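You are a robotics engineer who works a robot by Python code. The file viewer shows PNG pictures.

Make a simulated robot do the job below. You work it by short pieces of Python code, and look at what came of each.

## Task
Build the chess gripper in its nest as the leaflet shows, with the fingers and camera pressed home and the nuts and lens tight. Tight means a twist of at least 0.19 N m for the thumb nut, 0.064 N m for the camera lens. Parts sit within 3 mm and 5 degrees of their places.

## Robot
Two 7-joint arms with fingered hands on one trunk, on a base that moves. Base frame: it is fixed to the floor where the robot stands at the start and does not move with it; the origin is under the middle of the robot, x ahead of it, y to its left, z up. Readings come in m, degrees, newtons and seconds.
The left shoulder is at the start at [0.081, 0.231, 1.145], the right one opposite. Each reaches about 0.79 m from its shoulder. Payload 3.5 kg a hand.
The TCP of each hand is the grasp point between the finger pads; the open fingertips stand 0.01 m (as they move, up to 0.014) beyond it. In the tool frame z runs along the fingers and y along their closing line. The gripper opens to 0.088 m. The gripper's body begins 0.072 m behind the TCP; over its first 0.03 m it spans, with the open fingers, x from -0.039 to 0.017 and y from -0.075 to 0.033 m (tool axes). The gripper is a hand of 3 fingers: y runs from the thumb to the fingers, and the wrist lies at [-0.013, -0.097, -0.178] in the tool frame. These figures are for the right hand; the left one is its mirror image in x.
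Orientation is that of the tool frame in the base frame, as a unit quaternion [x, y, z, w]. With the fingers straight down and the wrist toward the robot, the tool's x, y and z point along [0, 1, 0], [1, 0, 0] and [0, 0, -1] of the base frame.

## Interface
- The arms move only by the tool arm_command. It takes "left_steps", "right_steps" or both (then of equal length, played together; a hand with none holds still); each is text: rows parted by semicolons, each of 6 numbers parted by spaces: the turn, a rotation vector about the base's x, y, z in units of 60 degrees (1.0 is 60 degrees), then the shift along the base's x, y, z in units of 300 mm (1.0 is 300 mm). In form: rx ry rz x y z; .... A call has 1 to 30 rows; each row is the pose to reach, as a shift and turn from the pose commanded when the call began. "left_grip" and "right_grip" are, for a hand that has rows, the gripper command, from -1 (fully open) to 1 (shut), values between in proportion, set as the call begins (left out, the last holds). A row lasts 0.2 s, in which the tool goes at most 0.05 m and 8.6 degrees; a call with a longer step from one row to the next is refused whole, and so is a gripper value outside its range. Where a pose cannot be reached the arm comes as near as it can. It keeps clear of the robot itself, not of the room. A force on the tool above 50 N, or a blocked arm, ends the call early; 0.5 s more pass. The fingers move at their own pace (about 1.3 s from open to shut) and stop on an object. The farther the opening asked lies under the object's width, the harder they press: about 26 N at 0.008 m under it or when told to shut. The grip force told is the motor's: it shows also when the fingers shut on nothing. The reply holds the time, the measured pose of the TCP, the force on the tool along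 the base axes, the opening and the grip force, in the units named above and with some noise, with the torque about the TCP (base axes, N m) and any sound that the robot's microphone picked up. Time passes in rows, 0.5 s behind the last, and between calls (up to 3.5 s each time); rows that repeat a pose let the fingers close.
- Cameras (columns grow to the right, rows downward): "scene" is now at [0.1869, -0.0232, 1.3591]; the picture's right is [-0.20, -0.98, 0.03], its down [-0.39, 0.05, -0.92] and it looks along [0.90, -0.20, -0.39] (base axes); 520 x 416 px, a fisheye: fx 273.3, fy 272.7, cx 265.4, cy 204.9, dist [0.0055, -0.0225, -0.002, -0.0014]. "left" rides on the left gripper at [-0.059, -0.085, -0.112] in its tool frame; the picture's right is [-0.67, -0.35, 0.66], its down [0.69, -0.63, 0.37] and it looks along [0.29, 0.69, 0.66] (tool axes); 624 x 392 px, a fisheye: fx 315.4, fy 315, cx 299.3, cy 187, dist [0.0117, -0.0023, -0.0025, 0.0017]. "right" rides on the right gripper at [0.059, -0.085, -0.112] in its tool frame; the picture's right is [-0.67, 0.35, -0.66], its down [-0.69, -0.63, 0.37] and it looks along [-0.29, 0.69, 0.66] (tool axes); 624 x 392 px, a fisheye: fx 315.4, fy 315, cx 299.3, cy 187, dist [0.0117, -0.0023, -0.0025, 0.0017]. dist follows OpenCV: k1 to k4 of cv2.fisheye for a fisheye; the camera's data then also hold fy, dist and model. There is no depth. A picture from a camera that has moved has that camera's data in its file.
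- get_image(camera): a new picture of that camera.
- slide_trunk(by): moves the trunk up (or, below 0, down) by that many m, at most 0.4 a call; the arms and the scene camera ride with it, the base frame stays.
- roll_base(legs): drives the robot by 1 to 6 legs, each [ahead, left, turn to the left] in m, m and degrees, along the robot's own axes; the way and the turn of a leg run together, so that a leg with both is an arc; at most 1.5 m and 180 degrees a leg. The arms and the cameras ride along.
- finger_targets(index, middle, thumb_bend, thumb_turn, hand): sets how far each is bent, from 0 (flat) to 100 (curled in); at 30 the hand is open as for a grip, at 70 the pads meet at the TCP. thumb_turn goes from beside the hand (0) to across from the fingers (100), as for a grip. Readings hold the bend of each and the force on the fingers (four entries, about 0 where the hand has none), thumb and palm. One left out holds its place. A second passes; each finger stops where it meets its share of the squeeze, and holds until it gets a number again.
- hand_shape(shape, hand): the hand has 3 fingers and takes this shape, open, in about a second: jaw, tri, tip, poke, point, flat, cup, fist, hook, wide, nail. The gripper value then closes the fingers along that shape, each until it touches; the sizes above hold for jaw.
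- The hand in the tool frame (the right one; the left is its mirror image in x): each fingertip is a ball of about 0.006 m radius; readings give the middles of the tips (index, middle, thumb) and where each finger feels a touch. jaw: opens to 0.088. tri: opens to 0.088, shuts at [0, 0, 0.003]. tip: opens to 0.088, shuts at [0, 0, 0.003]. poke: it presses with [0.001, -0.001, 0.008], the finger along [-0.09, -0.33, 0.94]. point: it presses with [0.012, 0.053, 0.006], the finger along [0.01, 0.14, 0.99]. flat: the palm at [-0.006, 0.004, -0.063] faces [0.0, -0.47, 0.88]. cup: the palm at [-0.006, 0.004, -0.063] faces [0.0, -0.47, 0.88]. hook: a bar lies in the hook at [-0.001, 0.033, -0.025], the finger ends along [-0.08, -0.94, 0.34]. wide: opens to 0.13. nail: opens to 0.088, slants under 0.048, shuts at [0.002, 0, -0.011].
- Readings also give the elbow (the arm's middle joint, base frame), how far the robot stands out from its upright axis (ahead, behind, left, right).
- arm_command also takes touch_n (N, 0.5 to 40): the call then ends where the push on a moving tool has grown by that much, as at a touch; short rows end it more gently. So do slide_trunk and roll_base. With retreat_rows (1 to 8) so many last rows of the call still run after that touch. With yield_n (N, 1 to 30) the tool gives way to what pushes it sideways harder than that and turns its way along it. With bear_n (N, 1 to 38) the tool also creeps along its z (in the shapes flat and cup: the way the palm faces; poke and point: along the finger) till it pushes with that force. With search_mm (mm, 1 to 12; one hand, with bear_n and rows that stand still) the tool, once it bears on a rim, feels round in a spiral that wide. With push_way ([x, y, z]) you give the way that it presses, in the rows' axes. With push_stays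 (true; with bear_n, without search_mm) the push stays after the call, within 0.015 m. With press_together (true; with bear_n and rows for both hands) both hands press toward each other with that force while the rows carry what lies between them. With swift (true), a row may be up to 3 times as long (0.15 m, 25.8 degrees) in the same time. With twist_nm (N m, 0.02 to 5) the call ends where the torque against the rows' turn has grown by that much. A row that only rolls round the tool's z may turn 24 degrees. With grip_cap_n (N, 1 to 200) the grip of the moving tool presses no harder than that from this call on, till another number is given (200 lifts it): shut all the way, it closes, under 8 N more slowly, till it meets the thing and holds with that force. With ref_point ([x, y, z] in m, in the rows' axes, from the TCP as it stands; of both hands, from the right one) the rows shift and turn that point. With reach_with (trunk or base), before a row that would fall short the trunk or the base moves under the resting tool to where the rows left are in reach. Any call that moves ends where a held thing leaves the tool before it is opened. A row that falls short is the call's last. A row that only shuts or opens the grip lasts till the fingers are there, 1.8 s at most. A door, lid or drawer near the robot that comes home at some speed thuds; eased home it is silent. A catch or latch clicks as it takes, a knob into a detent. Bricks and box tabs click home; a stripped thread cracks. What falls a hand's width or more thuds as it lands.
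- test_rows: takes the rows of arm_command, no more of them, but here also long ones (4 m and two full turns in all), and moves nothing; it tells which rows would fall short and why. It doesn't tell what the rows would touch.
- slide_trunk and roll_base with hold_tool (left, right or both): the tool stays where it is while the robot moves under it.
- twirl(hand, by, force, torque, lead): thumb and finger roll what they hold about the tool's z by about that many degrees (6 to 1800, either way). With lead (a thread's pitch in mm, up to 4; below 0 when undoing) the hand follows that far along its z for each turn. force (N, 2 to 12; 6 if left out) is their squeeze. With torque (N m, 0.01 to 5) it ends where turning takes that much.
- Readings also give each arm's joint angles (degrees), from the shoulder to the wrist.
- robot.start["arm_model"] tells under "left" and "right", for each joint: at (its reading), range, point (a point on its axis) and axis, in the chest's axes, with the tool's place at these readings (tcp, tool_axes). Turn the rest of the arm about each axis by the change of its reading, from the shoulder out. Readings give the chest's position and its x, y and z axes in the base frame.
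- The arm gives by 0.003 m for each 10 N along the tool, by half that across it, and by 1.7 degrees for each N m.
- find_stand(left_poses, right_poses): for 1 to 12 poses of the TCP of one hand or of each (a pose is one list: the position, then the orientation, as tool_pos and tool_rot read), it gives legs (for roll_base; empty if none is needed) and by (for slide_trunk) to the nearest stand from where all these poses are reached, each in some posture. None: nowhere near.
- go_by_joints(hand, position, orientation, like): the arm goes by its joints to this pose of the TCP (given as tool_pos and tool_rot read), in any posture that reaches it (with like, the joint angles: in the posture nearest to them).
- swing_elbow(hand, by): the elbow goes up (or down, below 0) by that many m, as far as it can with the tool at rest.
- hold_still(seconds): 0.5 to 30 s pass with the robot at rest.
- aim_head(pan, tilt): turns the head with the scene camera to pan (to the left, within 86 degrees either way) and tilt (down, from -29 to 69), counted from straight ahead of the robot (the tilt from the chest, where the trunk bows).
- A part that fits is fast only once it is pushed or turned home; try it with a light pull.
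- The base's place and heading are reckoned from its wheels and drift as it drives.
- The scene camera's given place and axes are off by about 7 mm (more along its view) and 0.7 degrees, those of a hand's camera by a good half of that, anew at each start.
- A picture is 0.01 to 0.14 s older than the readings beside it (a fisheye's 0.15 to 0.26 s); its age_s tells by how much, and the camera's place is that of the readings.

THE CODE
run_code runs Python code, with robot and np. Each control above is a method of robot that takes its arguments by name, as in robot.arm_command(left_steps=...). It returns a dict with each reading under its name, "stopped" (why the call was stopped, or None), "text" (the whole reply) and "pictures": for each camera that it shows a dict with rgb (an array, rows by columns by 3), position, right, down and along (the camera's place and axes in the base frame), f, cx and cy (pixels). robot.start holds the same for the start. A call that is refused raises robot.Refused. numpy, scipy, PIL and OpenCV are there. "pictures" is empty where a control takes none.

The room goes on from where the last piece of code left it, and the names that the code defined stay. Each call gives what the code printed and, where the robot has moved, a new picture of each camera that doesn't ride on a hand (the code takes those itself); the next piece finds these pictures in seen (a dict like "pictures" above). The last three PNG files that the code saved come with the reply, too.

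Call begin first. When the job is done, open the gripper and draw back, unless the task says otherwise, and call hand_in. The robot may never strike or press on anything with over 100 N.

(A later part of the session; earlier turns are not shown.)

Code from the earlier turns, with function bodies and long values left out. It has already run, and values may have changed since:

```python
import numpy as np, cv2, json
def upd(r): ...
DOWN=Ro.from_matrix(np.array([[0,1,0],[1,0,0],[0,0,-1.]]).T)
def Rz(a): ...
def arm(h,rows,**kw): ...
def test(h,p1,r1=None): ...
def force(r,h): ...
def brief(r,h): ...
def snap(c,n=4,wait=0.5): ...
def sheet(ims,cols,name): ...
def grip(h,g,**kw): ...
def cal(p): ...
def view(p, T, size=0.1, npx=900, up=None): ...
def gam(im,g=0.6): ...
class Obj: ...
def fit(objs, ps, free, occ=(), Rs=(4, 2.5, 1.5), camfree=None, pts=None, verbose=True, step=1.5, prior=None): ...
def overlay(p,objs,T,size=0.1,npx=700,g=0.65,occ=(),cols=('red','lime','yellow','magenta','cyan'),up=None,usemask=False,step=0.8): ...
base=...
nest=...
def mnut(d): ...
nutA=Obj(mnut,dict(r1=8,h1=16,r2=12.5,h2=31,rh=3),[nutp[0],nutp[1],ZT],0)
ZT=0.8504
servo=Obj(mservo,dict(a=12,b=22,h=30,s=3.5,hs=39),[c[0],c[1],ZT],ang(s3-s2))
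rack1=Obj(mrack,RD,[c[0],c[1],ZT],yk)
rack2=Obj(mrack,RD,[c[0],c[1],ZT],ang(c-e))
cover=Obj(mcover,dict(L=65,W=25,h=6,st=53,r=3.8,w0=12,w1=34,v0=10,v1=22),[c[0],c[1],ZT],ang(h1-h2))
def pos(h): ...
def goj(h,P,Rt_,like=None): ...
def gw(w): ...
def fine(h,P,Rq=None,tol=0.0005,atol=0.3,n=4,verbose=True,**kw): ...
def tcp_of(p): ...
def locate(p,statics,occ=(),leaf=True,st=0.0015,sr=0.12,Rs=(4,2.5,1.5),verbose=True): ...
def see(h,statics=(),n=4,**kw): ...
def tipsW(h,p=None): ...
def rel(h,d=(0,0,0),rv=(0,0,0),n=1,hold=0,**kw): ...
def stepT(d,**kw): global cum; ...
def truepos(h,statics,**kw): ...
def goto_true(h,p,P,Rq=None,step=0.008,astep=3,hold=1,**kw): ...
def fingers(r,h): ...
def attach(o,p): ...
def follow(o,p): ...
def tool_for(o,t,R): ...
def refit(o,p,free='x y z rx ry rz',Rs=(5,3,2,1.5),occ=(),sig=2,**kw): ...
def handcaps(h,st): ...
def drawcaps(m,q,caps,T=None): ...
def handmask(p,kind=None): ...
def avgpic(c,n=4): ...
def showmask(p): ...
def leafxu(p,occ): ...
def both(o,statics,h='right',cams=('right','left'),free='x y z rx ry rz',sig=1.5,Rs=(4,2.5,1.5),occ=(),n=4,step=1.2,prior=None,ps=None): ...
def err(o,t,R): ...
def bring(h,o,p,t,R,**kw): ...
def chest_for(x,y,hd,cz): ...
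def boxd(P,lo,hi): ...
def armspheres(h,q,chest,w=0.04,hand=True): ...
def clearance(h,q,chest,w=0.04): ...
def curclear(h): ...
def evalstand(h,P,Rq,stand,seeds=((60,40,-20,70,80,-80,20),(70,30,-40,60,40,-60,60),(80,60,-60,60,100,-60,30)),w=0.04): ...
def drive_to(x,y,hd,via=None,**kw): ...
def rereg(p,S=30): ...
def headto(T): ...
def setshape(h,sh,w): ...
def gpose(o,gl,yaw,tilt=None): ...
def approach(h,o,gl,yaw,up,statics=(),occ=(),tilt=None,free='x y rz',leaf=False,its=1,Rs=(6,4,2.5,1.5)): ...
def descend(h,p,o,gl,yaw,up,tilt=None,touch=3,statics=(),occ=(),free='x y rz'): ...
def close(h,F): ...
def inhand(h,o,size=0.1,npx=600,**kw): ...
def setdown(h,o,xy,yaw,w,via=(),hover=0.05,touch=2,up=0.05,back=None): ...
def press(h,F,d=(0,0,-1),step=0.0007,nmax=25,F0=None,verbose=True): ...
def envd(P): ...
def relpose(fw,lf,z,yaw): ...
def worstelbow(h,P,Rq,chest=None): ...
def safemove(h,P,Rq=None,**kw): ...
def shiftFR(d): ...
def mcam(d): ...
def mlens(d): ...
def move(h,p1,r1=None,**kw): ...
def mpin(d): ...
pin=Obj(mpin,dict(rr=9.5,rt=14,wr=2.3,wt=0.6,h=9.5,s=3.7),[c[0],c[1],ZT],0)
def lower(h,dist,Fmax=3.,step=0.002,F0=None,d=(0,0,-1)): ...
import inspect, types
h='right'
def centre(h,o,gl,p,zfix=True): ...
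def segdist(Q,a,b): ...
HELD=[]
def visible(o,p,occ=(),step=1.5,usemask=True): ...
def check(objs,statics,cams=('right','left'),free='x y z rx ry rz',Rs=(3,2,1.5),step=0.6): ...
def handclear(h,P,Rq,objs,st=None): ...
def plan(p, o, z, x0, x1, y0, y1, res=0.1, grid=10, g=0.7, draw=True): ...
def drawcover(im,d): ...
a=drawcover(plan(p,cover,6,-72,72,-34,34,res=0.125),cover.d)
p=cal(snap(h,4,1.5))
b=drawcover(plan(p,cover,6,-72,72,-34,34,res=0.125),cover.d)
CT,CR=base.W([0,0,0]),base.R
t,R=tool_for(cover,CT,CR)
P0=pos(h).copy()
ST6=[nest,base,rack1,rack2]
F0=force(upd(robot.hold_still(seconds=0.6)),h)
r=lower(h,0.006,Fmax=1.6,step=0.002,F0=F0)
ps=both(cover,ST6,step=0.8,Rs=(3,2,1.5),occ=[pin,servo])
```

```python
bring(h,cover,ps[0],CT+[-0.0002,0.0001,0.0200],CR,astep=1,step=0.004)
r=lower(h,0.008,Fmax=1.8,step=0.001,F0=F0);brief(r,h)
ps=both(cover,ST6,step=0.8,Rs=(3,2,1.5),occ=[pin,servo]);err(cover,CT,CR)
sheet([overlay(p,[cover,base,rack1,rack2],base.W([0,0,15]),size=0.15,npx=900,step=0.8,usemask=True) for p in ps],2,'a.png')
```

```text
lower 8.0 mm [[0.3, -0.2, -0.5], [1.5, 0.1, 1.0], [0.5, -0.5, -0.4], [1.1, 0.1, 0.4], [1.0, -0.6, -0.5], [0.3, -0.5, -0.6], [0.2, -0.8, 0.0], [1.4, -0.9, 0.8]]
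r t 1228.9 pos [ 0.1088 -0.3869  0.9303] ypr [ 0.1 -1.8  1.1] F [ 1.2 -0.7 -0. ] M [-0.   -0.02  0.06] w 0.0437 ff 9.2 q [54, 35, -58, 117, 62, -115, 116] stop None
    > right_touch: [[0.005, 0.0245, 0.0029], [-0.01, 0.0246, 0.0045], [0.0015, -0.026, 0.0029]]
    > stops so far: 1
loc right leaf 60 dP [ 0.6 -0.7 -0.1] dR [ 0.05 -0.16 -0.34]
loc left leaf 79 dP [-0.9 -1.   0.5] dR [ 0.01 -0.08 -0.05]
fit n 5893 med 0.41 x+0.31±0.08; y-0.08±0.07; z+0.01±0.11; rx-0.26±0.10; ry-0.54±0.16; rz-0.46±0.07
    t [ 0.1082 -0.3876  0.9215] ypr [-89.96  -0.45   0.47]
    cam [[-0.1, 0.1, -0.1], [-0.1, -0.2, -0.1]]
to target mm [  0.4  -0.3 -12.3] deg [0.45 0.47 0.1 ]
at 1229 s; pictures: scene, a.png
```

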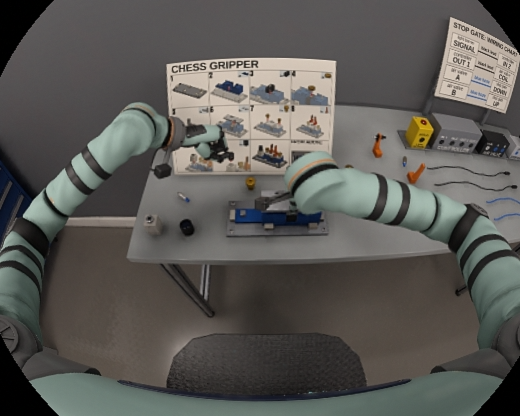

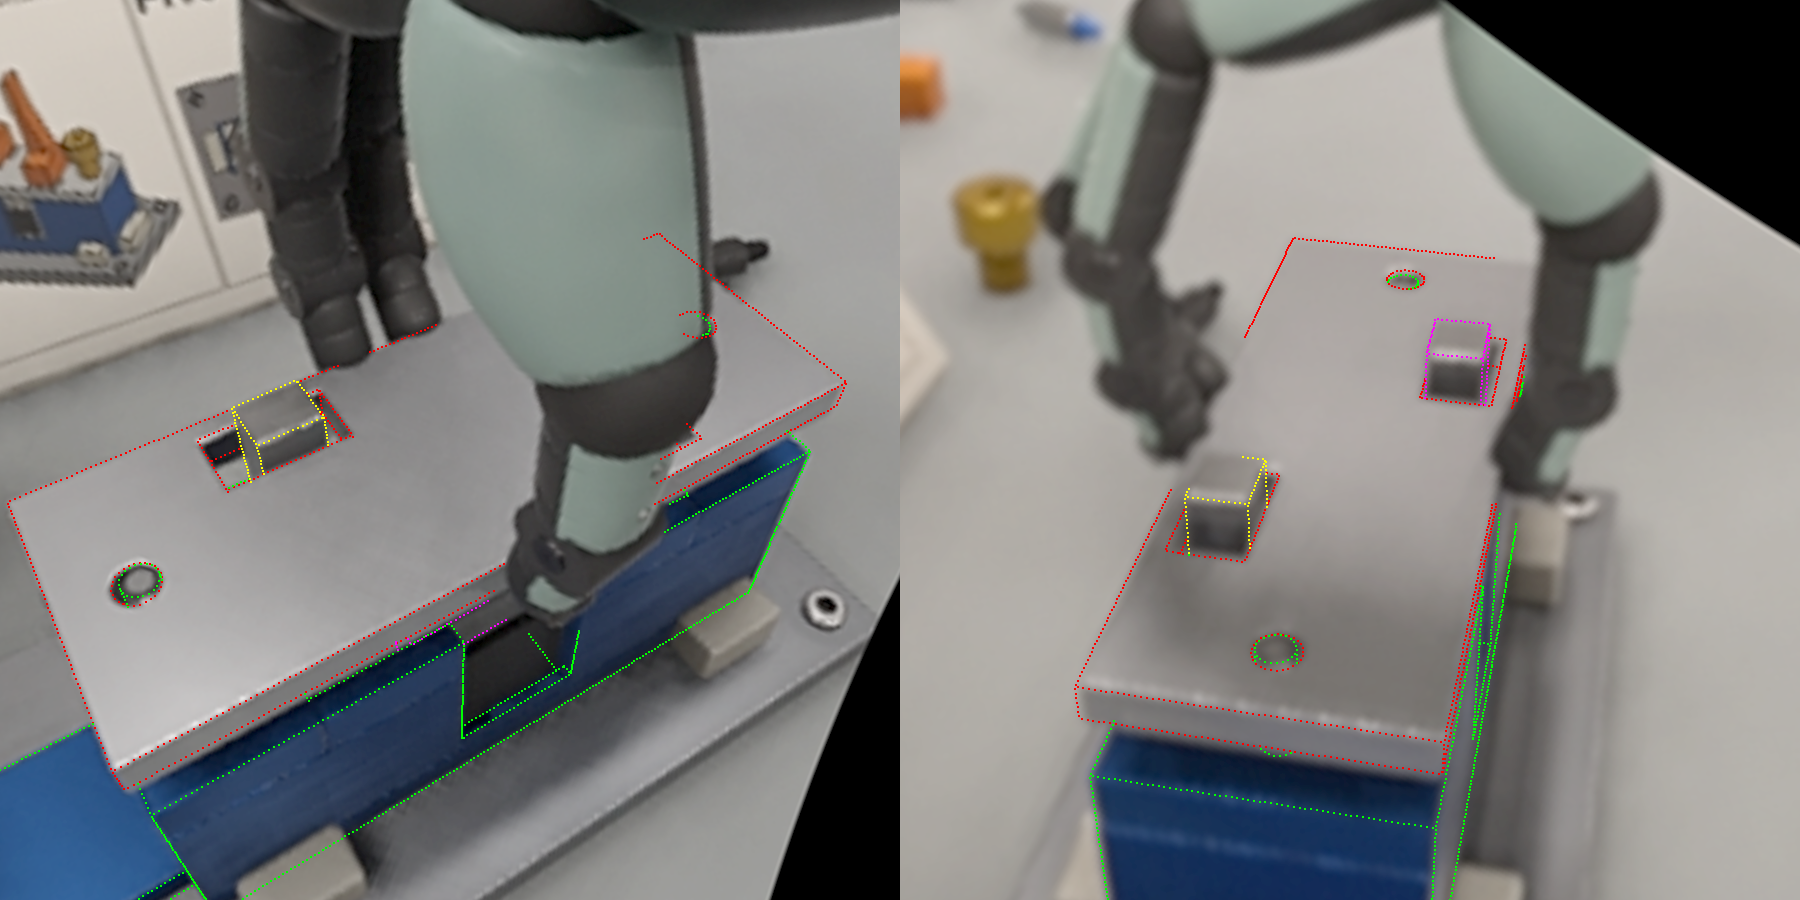

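```python
rel(h,[0.0003,-0.0002,0],n=1)
r=lower(h,0.0145,Fmax=3.5,step=0.0012,F0=F0);brief(r,h);fingers(r,h)
ps=both(cover,ST6,step=0.8,Rs=(3,2,1.5),occ=[pin,servo]);err(cover,CT,CR)
sheet([overlay(p,[cover,base,rack1,rack2],base.W([0,0,5]),size=0.15,npx=900,step=0.8,usemask=True) for p in ps],2,'a.png')
```

```text
lower 14.5 mm [[0.9, -0.3, 0.1], [0.6, -0.4, -0.7], [0.4, -0.2, -0.1], [1.2, -0.2, -0.4], [1.6, -0.3, 0.3], [2.6, -0.5, 0.4], [2.4, -0.0, 0.0], [1.2, 0.3, -0.3], [1.1, -0.5, 0.2], [1.5, 0.1, -0.3], [1.1, -0.4, 1.3], [2.4, 0.3, 3.2], [1.2, 1.5, 6.1]]
r t 1239.0 pos [ 0.1086 -0.3864  0.9171] ypr [-0.3 -1.7  0.9] F [1.  1.6 5.2] M [-0.01  0.02 -0.02] w 0.044 ff 9.1 q [53, 34, -59, 115, 59, -113, 115] stop None
    > right_touch: [[0.0042, 0.0236, 0.0028], [-0.009, 0.0233, 0.0036], [0.0001, -0.0264, 0.002]]
    > stops so far: 1
   fingers [5.8, 3.5, 0.0, 0.1, 8.9, 0.0] [[0.0054, 0.0272, 0.0023], [-0.0089, 0.0275, 0.0033], [-0.001, -0.0298, 0.0015]] [51.0, 50.0, 50.0, 100.0]
loc right leaf 56 dP [-0.4 -0.8 -1. ] dR [ 0.01  0.02 -0.31]
loc left leaf 80 dP [-0.9 -1.1  0.6] dR [ 0.03 -0.04 -0.02]
fit n 5516 med 0.42 x-0.13±0.08; y+0.32±0.07; z+1.20±0.12; rx+0.41±0.11; ry+0.85±0.16; rz+0.21±0.08
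    t [ 0.1083 -0.388   0.9108] ypr [-90.17  -0.03  -0.52]
    cam [[-0.0, 0.1, -0.1], [0.1, -0.1, 0.2]]
to target mm [ 0.3  0.1 -1.7] deg [ 0.03 -0.52  0.31]
at 1240 s; pictures: scene, a.png
```

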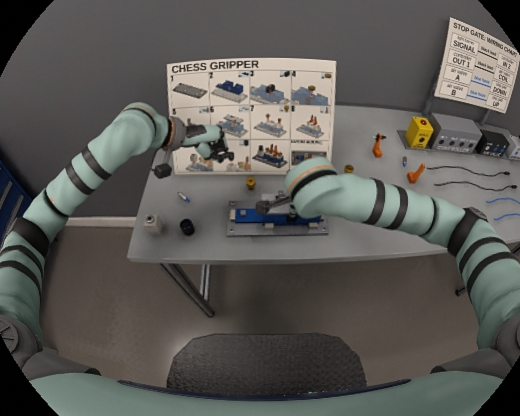

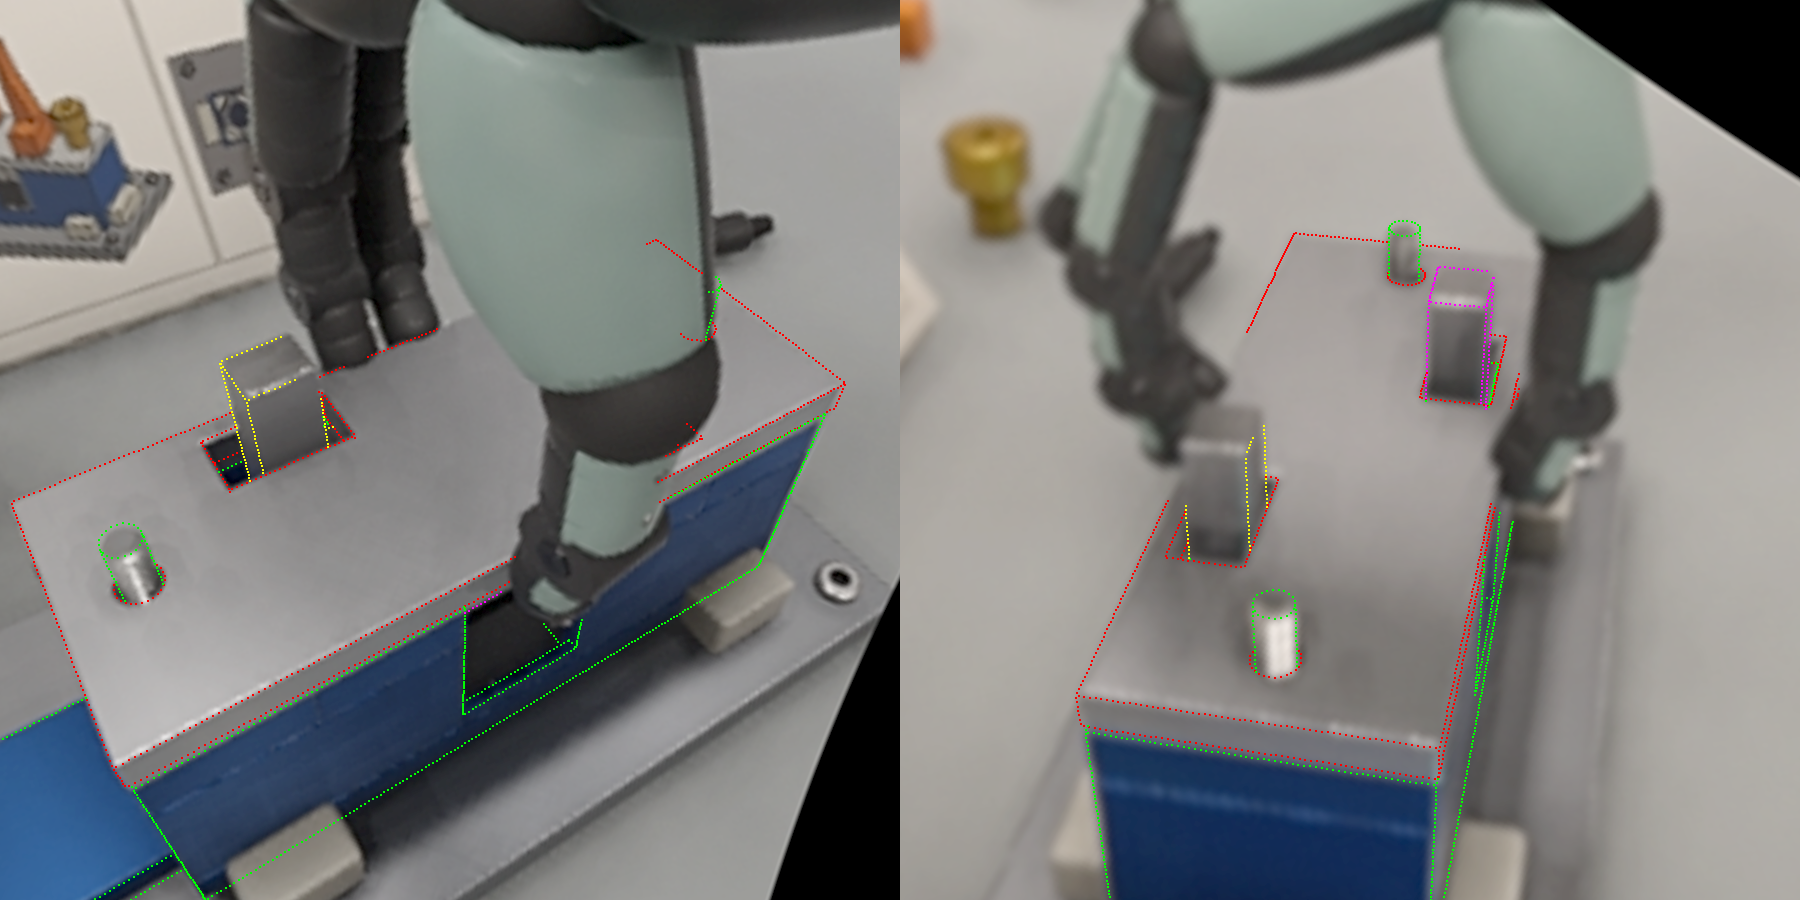

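```python
rel(h,[0,0,0.0012],n=1)
r=grip(h,gw(0.062),grip_cap_n=200);brief(r,h);HELD[:]=[]
r=rel(h,[0,0,0.012],n=6,touch_n=4);brief(r,h)
r=rel(h,[-0.0,0,0.035],n=6,touch_n=4);brief(r,h)
cv=cover.copy();cv.d=dict(cv.d)
ps=check([cv],ST6,free='x y z rx ry rz h L W',Rs=(2,1.5,1.2))
sheet([gam(view(ps[0],base.W([-40,-25,0]),0.07,900)),gam(view(ps[1],base.W([-65,0,0]),0.07,900))],2,'a.png')
sheet([overlay(p,[cv,base],base.W([0,0,5]),size=0.15,npx=900,step=0.8,usemask=True,occ=[rack1,rack2]) for p in ps],2,'b.png')
```

```text
r t 1242.0 pos [ 0.1088 -0.3869  0.9179] ypr [-0.5 -1.5  0.9] F [ 0.  -0.1 -0.3] M [-0.02 -0.05 -0.01] w 0.062 ff 0.0 q [53, 34, -59, 116, 60, -114, 115] stop None
    > stops so far: 1
r t 1243.6 pos [ 0.1092 -0.3862  0.9294] ypr [-0.5 -1.5  0.9] F [ 0.6 -0.1  1.1] M [ 0.02  0.01 -0.03] w 0.062 ff 0.2 q [54, 34, -58, 116, 62, -116, 116] stop None
    > stops so far: 1
r t 1246.0 pos [ 0.1096 -0.3869  0.9639] ypr [-0.5 -1.5  0.9] F [ 1.1  0.1 -0.8] M [ 0.01 -0.01  0.  ] w 0.062 ff 0.0 q [57, 35, -55, 119, 69, -122, 119] stop None
    > stops so far: 1
loc right leaf 80 dP [ 0.1 -0.4 -0. ] dR [-0.17 -0.1  -0.28]
loc left leaf 79 dP [-1.  -1.1  0.7] dR [ 0.04 -0.03 -0.01]
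fit n 7772 med 0.34 x-0.18±0.09; y-0.15±0.10; z-1.88±0.16; rx-0.05±0.13; ry-0.55±0.23; rz+0.07±0.07; h=7.9±0.1; L=64.7±0.1; W=24.8±0.1
    t [ 0.1081 -0.3882  0.909 ] ypr [-90.1   -0.08   0.03]
    cam [[-0.2, 0.1, -0.3], [-0.0, -0.2, -0.1]]
at 1247 s; pictures: scene, a.png, b.png
```

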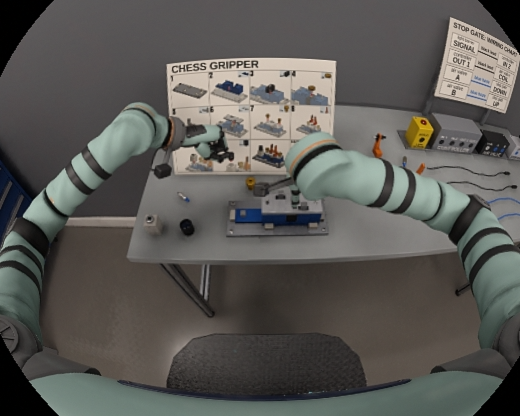

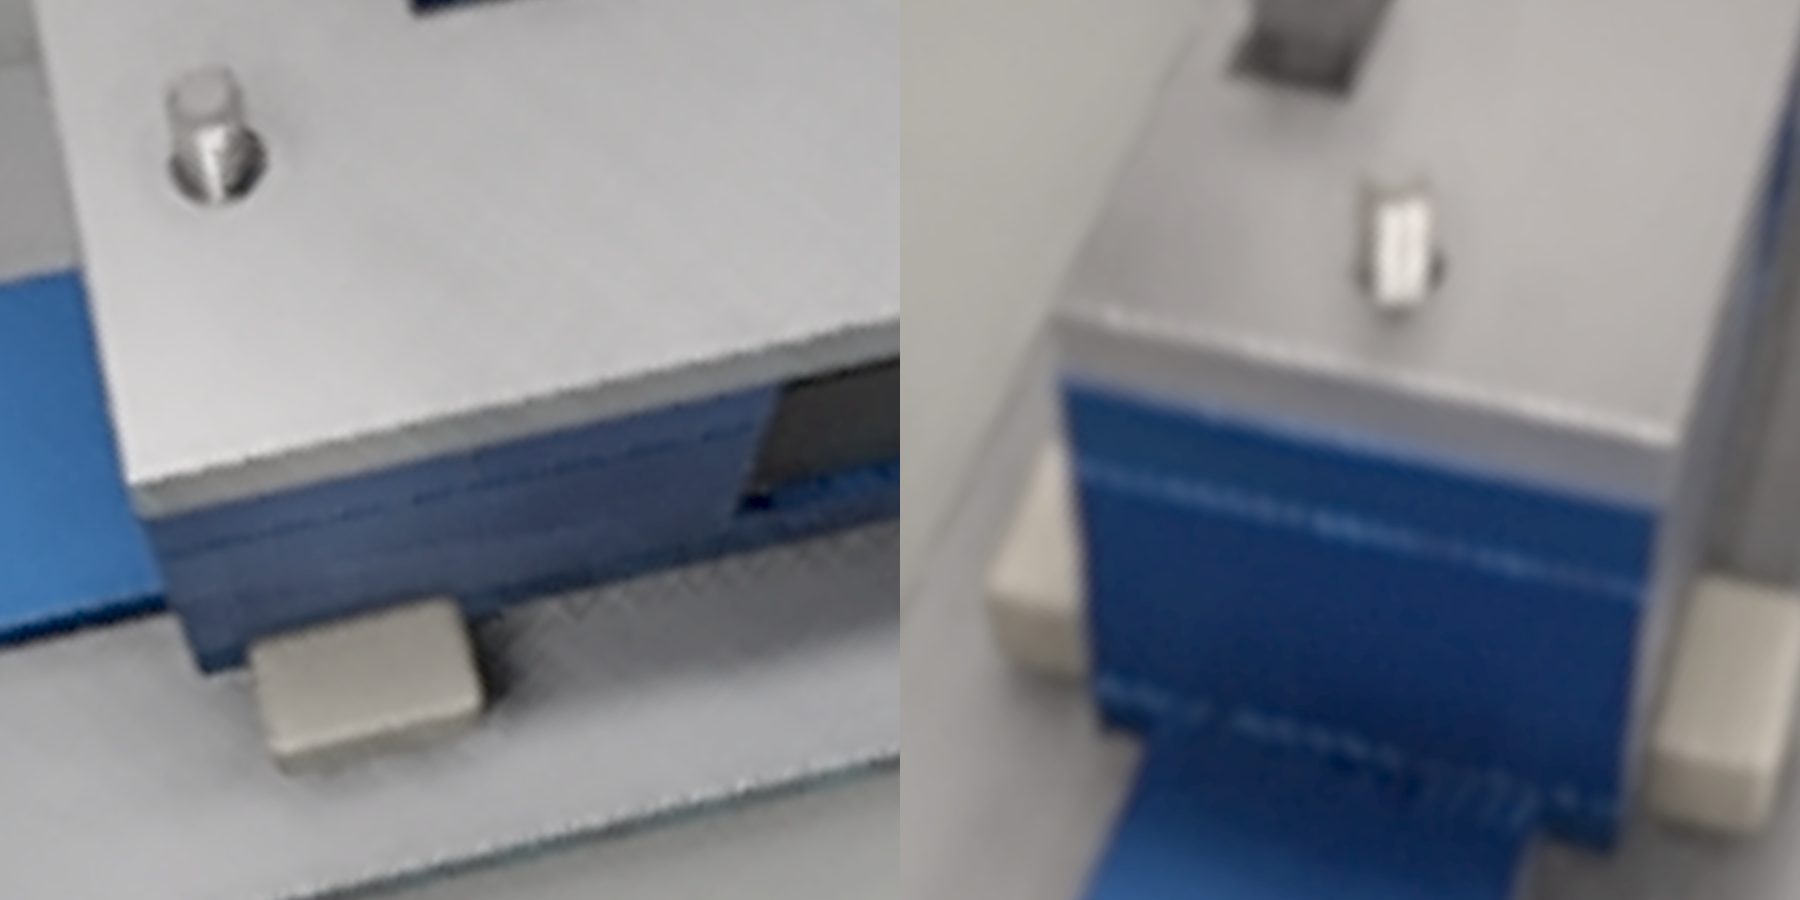

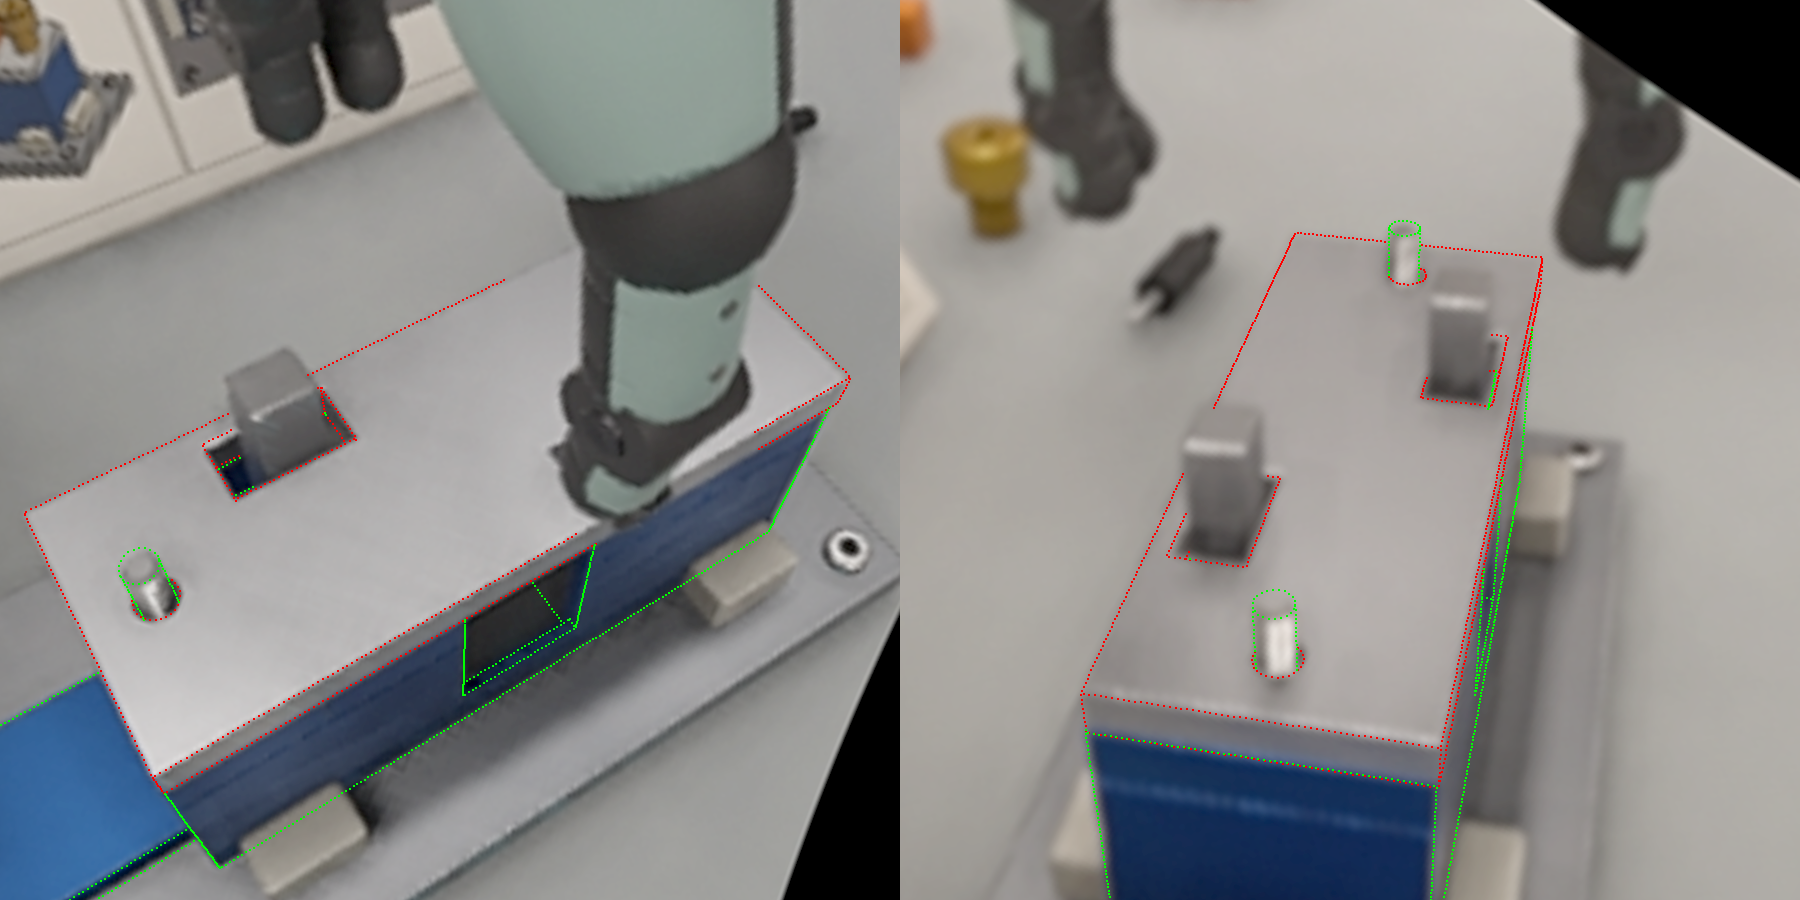

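```python
cover.d=dict(cv.d);cover.t=cv.t.copy();cover.t[2]=base.t[2];cover.R=Rz(cv.ypr()[0])
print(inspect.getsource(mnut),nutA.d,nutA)
nutB=Obj(mnut,dict(nutA.d),[0.2448,-0.5534,ZT],Rz(0))
move(h,[0.11,-0.47,0.99],Rz(5)*DOWN,step=0.02,astep=4,quiet=True)
r=setshape(h,'tip',0.04);fingers(r,h)
gn=[0,0,23.5]
move(h,[0.22,-0.556,0.97],Rz(3)*DOWN,step=0.02,astep=4,quiet=True)
p=approach(h,nutB,gn,3,0.03,leaf=True,free='x y');print(curclear(h))
sheet([overlay(p,[nutB],nutB.W([0,0,15]),size=0.07,npx=700,step=0.5),gam(view(p,nutB.W([0,0,15]),0.07,700))],2,'a.png')
```

```text
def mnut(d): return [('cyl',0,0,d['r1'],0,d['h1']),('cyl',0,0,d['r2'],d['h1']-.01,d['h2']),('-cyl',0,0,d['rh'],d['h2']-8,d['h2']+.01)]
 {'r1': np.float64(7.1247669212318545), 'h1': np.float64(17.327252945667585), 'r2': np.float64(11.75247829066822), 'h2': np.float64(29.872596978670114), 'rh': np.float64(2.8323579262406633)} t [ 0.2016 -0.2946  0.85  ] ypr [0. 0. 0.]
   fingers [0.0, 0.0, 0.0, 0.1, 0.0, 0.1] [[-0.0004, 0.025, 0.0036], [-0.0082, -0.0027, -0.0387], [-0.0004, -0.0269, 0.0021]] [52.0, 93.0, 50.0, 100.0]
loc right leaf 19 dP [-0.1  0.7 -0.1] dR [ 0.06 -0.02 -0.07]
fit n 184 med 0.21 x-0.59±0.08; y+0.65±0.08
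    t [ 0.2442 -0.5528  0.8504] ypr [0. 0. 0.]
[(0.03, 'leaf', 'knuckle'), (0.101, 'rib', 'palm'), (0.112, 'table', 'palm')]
at 1255 s; pictures: scene, a.png
```

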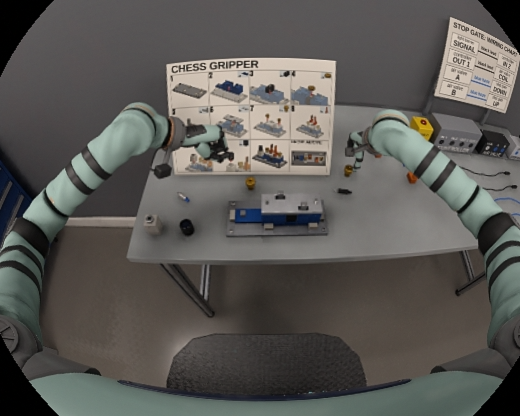

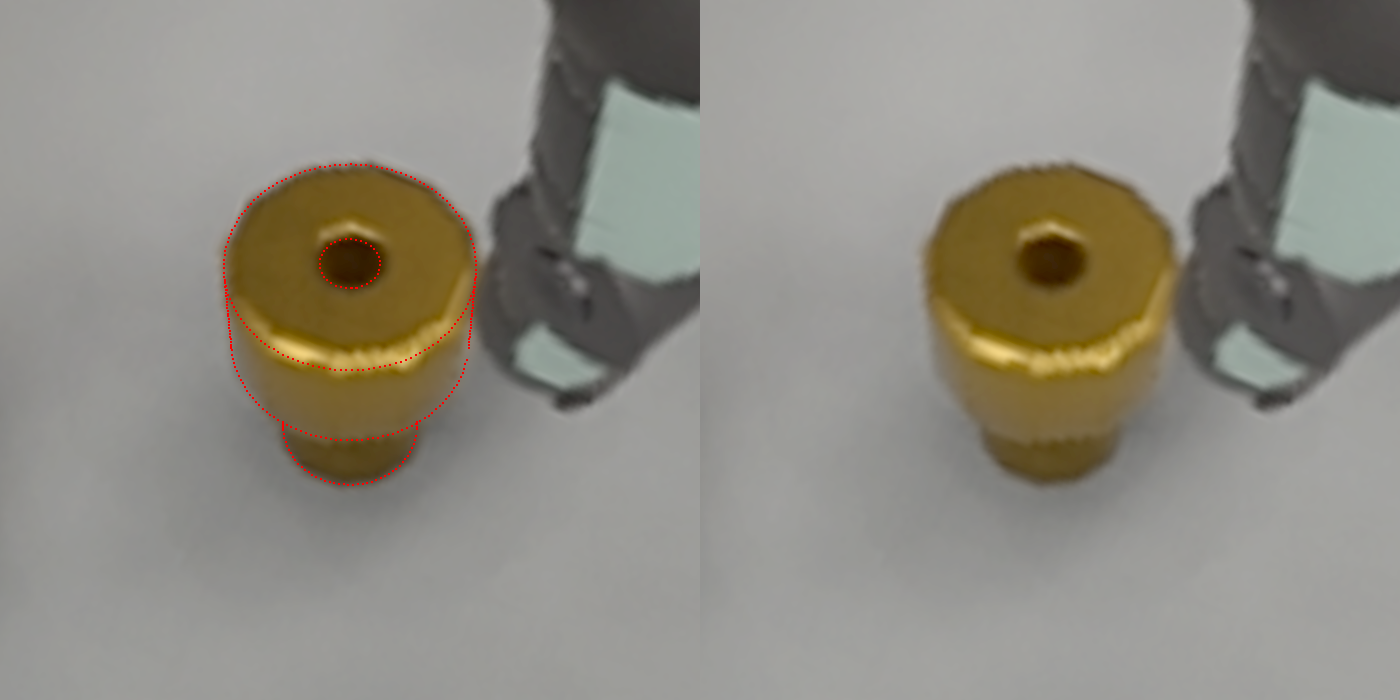

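```python
p=descend(h,p,nutB,gn,3,0.018,touch=4,free='x y')
centre(h,nutB,gn,p)
p=cal(snap(h));fit(nutB,[p],'x y',Rs=(3,2,1.5),step=0.6);print('tips in part frame',np.round(nutB.L(tipsW(h,p)),1).tolist());attach(nutB,p)
grip(h,gw(0.029));r=close(h,8);HELD[:]=[('right',nutB)]
r=rel(h,[0,0,0.012],n=4,hold=2);brief(r,h);fingers(r,h)
p=inhand(h,nutB,free='x y z rx ry')
print('tips in part frame',np.round(nutB.L(tipsW(h,p)),1).tolist())
sheet([overlay(p,[nutB],nutB.W([0,0,15]),size=0.07,npx=700,step=0.5,usemask=True),gam(view(p,nutB.W([0,0,15]),0.07,700))],2,'a.png')
```

```text
fit n 181 med 0.25 x+1.03±0.08; y+0.20±0.08
    t [ 0.2452 -0.5526  0.8504] ypr [0. 0. 0.]
r t 1257.2 pos [ 0.2449 -0.5536  0.8773] ypr [3.  0.2 0.1] F [ 0.3 -0.3 -0.5] M [ 0.01 -0.01 -0.02] w 0.0399 ff 0.0 q [47, 44, -43, 86, 57, -74, 63] stop None
    > stops so far: 1
fit n 152 med 0.26 x-0.25±0.09; y-0.35±0.09
    t [ 0.245  -0.5529  0.8504] ypr [0. 0. 0.]
tips in part frame [[24.7, 0.3, 22.5], [-2.5, -8.9, 64.8], [-26.6, -2.1, 23.5]]
centre by mm [0.9 0.9 0.5]
fit n 208 med 0.23 x+0.61±0.08; y+0.98±0.07
    t [ 0.2456 -0.5519  0.8504] ypr [0. 0. 0.]
tips in part frame [[24.9, 1.2, 23.1], [-2.1, -8.1, 65.5], [-26.3, -1.3, 24.2]]
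r t 1261.6 pos [ 0.2444 -0.5529  0.8771] ypr [3.  0.2 0.1] F [ 0.2 -0.2  0.1] M [-0.03 -0.02  0.02] w 0.0192 ff 8.5 q [47, 44, -43, 86, 57, -74, 63] stop None
    > right_touch: [[-0.0004, 0.0109, 0.0031], -, [-0.0004, -0.0121, 0.0024]]
    > stops so far: 1
   fingers [7.0, 0.0, 0.0, 0.0, 7.0, 0.0] [[-0.0004, 0.0149, 0.0031], [-0.007, -0.0026, -0.0448], [0.0, -0.0158, 0.0021]] [61.0, 98.0, 61.0, 100.0]
r t 1262.9 pos [ 0.2451 -0.5518  0.8868] ypr [3.  0.2 0.1] F [ 0.1 -0.2 -0.9] M [-0.01  0.01  0.02] w 0.0192 ff 7.8 q [47, 45, -43, 87, 58, -75, 64] stop None
    > right_touch: [[-0.0001, 0.0112, 0.0029], -, [0.0, -0.012, 0.0016]]
    > stops so far: 1
   fingers [7.2, 0.0, 0.0, 0.0, 7.3, 0.1] [[-0.0004, 0.0149, 0.0031], [-0.0069, -0.0017, -0.0495], [0.0, -0.0158, 0.0021]] [61.0, 100.0, 61.0, 100.0]
fit n 143 med 0.24 x-0.39±0.51; y-0.08±0.28; z-0.15±0.71; rx+0.41±0.40; ry-0.26±0.50
    t [ 0.2449 -0.5524  0.8614] ypr [ 0.08 -0.32  0.44]
   moved in hand mm [-0.1 -0.4  0.2] deg [-0.3  0.4 -0. ]
tips in part frame [[15.3, 0.9, 23.7], [-0.4, -6.1, 76.5], [-15.3, -0.3, 25.0]]
at 1263 s; pictures: scene, a.png
```

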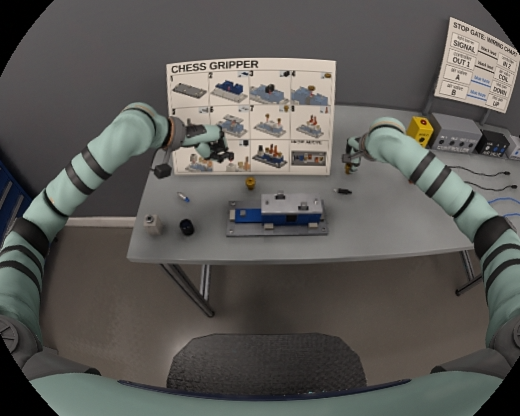

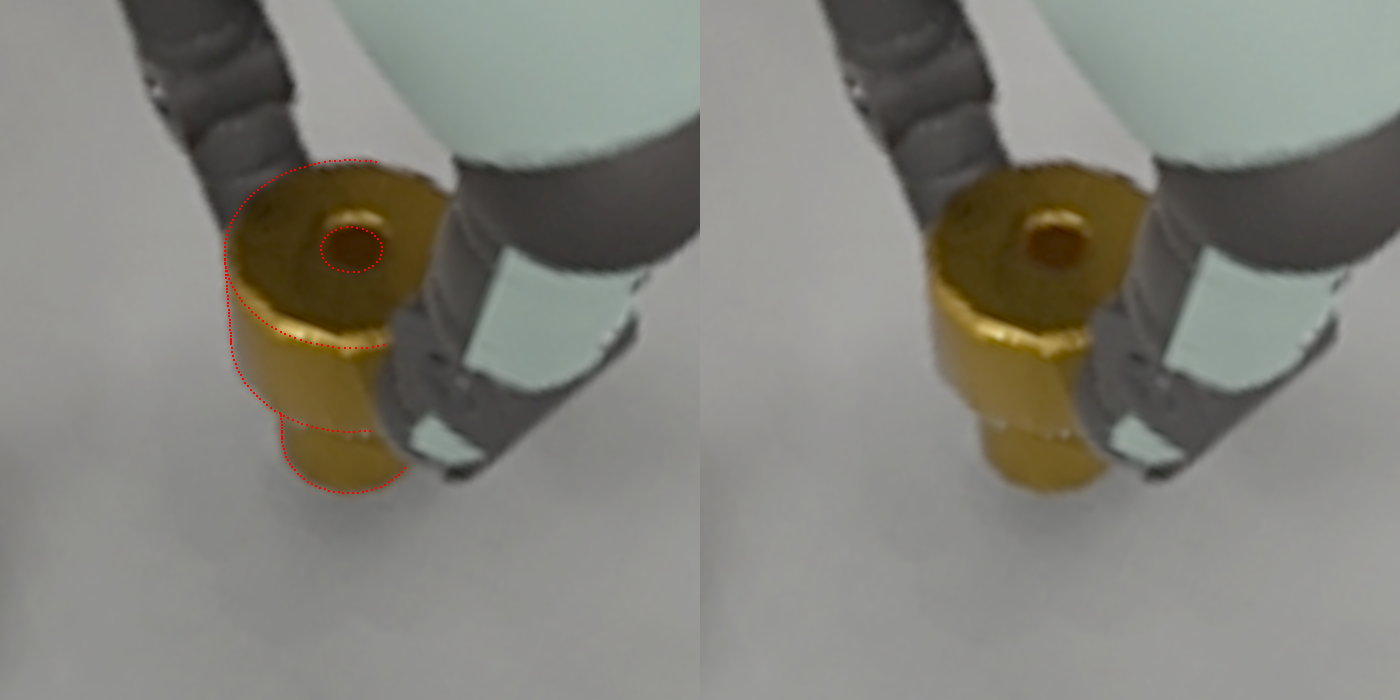

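```python
NB=base.W([52.8,0,18]);NR=Rz(27)
t,R=tool_for(nutB,NB,NR);print(t,test(h,t,R))
move(h,[0.225,-0.556,0.93],None,step=0.012,quiet=True)
move(h,[0.17,-0.52,0.985],Rz(15)*DOWN,step=0.018,astep=3,quiet=True)
move(h,[t[0],t[1],0.985],R,step=0.018,astep=3,quiet=True)
r=move(h,t+[0,0,0.009],R,step=0.008,touch_n=4)
ST7=[nest,base,cover,rack1,rack2]
def upright(o): return Rz(o.ypr()[0])
ps=both(nutB,ST7,step=0.7,Rs=(4,3,2,1.5),free='x y z rx ry');err(nutB,NB,upright(nutB))
sheet([overlay(p,[nutB,base,cover,rack2],NB+[0,0,0.012],size=0.08,npx=800,step=0.6,usemask=True,occ=[rack1]) for p in ps],2,'a.png')
```

```text
[ 0.1088 -0.44    0.9541] every row is in reach
r t 1269.1 pos [ 0.1073 -0.4394  0.9617] ypr [30.4  0.6 -0.1] F [ 0.7 -0.4 -1.3] M [-0.03  0.02  0.01] w 0.0188 ff 8.3 q [49, 49, -45, 121, 72, -90, 66] stop None
    > right_touch: [[-0.0002, 0.0119, 0.0027], -, [-0.0003, -0.0122, 0.0013]]
    > stops so far: 1
   err mm [-1.6  0.6 -1.4] deg 0.49
loc right leaf 84 dP [-0.1 -0.3  0.5] dR [ 0.05 -0.1  -0.26]
loc left leaf 79 dP [-0.9 -1.2  0.8] dR [ 0.06 -0.   -0.  ]
fit n 7822 med 0.35 x-0.19±0.13; y+0.50±0.18; z+0.03±0.14; rx+0.26±0.43; ry+0.55±0.38
    t [ 0.1079 -0.4407  0.9353] ypr [27.23  0.38  0.54]
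    cam [[-0.0, 0.0, 0.0], [0.0, -0.1, -0.1]]
to target mm [ 0.7  0.  -8.1] deg [-0.31 -0.58  0.  ]
at 1270 s; pictures: scene, a.png
```

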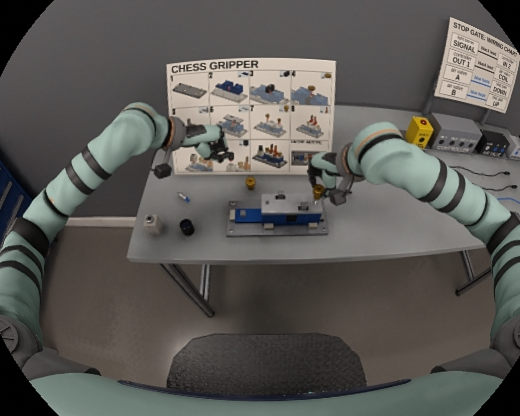

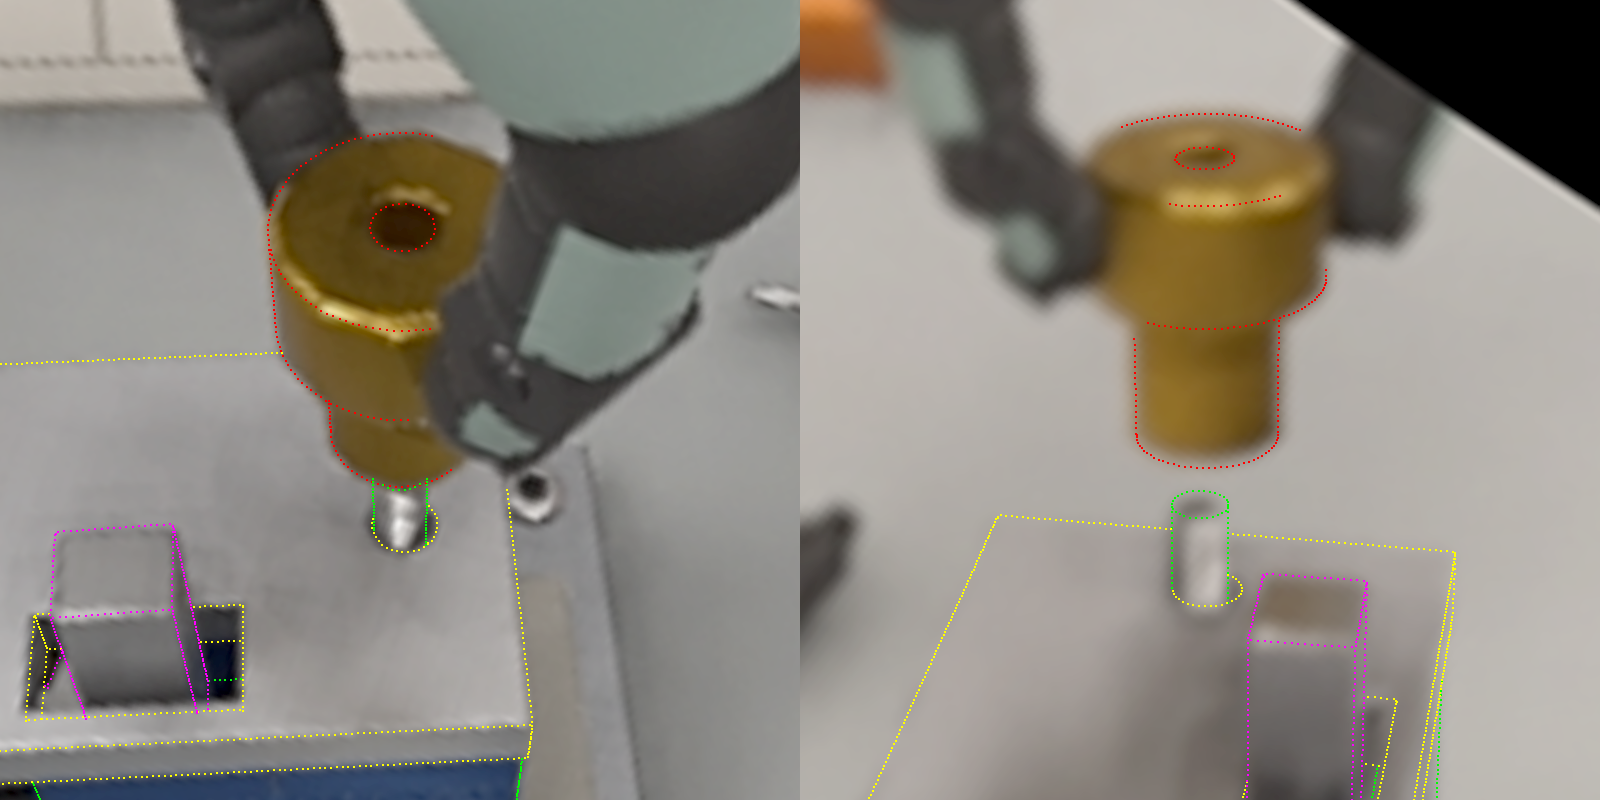

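```python
for i in range(2):
    bring(h,nutB,ps[0],NB+[0,0,0.003],upright(nutB),astep=1,step=0.004)
    ps=both(nutB,ST7,step=0.7,Rs=(3,2,1.5),free='x y z rx ry');err(nutB,NB,upright(nutB))
    if np.linalg.norm((nutB.t-NB)[:2])<0.0005: break
F0=force(upd(robot.hold_still(seconds=0.8)),h)
r=lower(h,0.013,Fmax=2.5,step=0.0008,F0=F0);brief(r,h);fingers(r,h)
ps=both(nutB,ST7,step=0.7,Rs=(3,2,1.5),free='x y z rx ry');err(nutB,NB,upright(nutB))
sheet([overlay(p,[nutB,base,cover,rack2],NB+[0,0,0.008],size=0.07,npx=800,step=0.6,usemask=True,occ=[rack1]) for p in ps],2,'a.png')
```

```text
loc right leaf 81 dP [-0.1 -0.3  0.3] dR [ 0.06 -0.07 -0.31]
loc left leaf 79 dP [-0.9 -1.2  0.8] dR [ 0.05 -0.01 -0.01]
fit n 7773 med 0.35 x+0.06±0.13; y+0.09±0.17; z+0.04±0.14; rx+0.04±0.42; ry+0.00±0.38
    t [ 0.1093 -0.4405  0.9305] ypr [27.25 -0.06  0.36]
    cam [[0.0, 0.0, 0.0], [0.1, -0.1, -0.1]]
to target mm [-0.6 -0.2 -3.4] deg [-0.35 -0.11 -0.01]
loc right leaf 82 dP [ 0.5 -1.  -0.2] dR [ 0.08 -0.14 -0.3 ]
loc left leaf 79 dP [-0.9 -1.2  0.8] dR [ 0.05  0.01 -0.01]
fit n 7687 med 0.35 x+0.11±0.13; y-0.28±0.17; z+0.20±0.14; rx-0.34±0.40; ry+0.28±0.39
    t [ 0.1083 -0.4414  0.9298] ypr [27.26  0.61 -0.22]
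    cam [[-0.0, 0.1, 0.0], [0.1, -0.1, -0.0]]
to target mm [ 0.4  0.7 -2.7] deg [ 0.48 -0.44  0.  ]
lower 5.4 mm [[-0.5, 0.1, -0.5], [-0.0, 0.0, -0.2], [0.4, 0.1, -0.2], [0.1, -0.1, -0.5], [-0.1, 0.2, -0.1], [-0.5, -0.0, 1.0], [-0.7, -0.7, 3.8]]
r t 1277.7 pos [ 0.1075 -0.4397  0.9529] ypr [30.5  0.6 -0.9] F [-0.7 -0.7  3.3] M [ 0.01  0.01 -0.01] w 0.0187 ff 8.4 q [48, 49, -46, 120, 70, -89, 66] stop None
    > right_touch: [[0.0001, 0.0124, 0.0029], -, [-0.0017, -0.0112, 0.0017]]
    > stops so far: 1
   fingers [7.3, 0.0, 0.0, 0.0, 8.2, 0.0] [[-0.0004, 0.0149, 0.0031], [-0.0069, -0.0017, -0.0495], [-0.0007, -0.0163, 0.0023]] [61.0, 100.0, 62.0, 100.0]
loc right leaf 79 dP [ 0.7 -0.  -0.1] dR [ 0.01 -0.09 -0.21]
loc left leaf 79 dP [-0.9 -1.2  0.8] dR [ 0.05  0.01 -0.01]
fit n 7607 med 0.35 x+0.34±0.13; y-0.59±0.17; z+0.60±0.14; rx-0.72±0.41; ry-0.09±0.38
    t [ 0.108  -0.4416  0.9263] ypr [27.26  0.82 -0.9 ]
    cam [[-0.0, 0.0, 0.0], [0.0, -0.1, -0.1]]
to target mm [0.7 0.9 0.8] deg [ 1.18 -0.32 -0.01]
at 1278 s; pictures: scene, a.png
```

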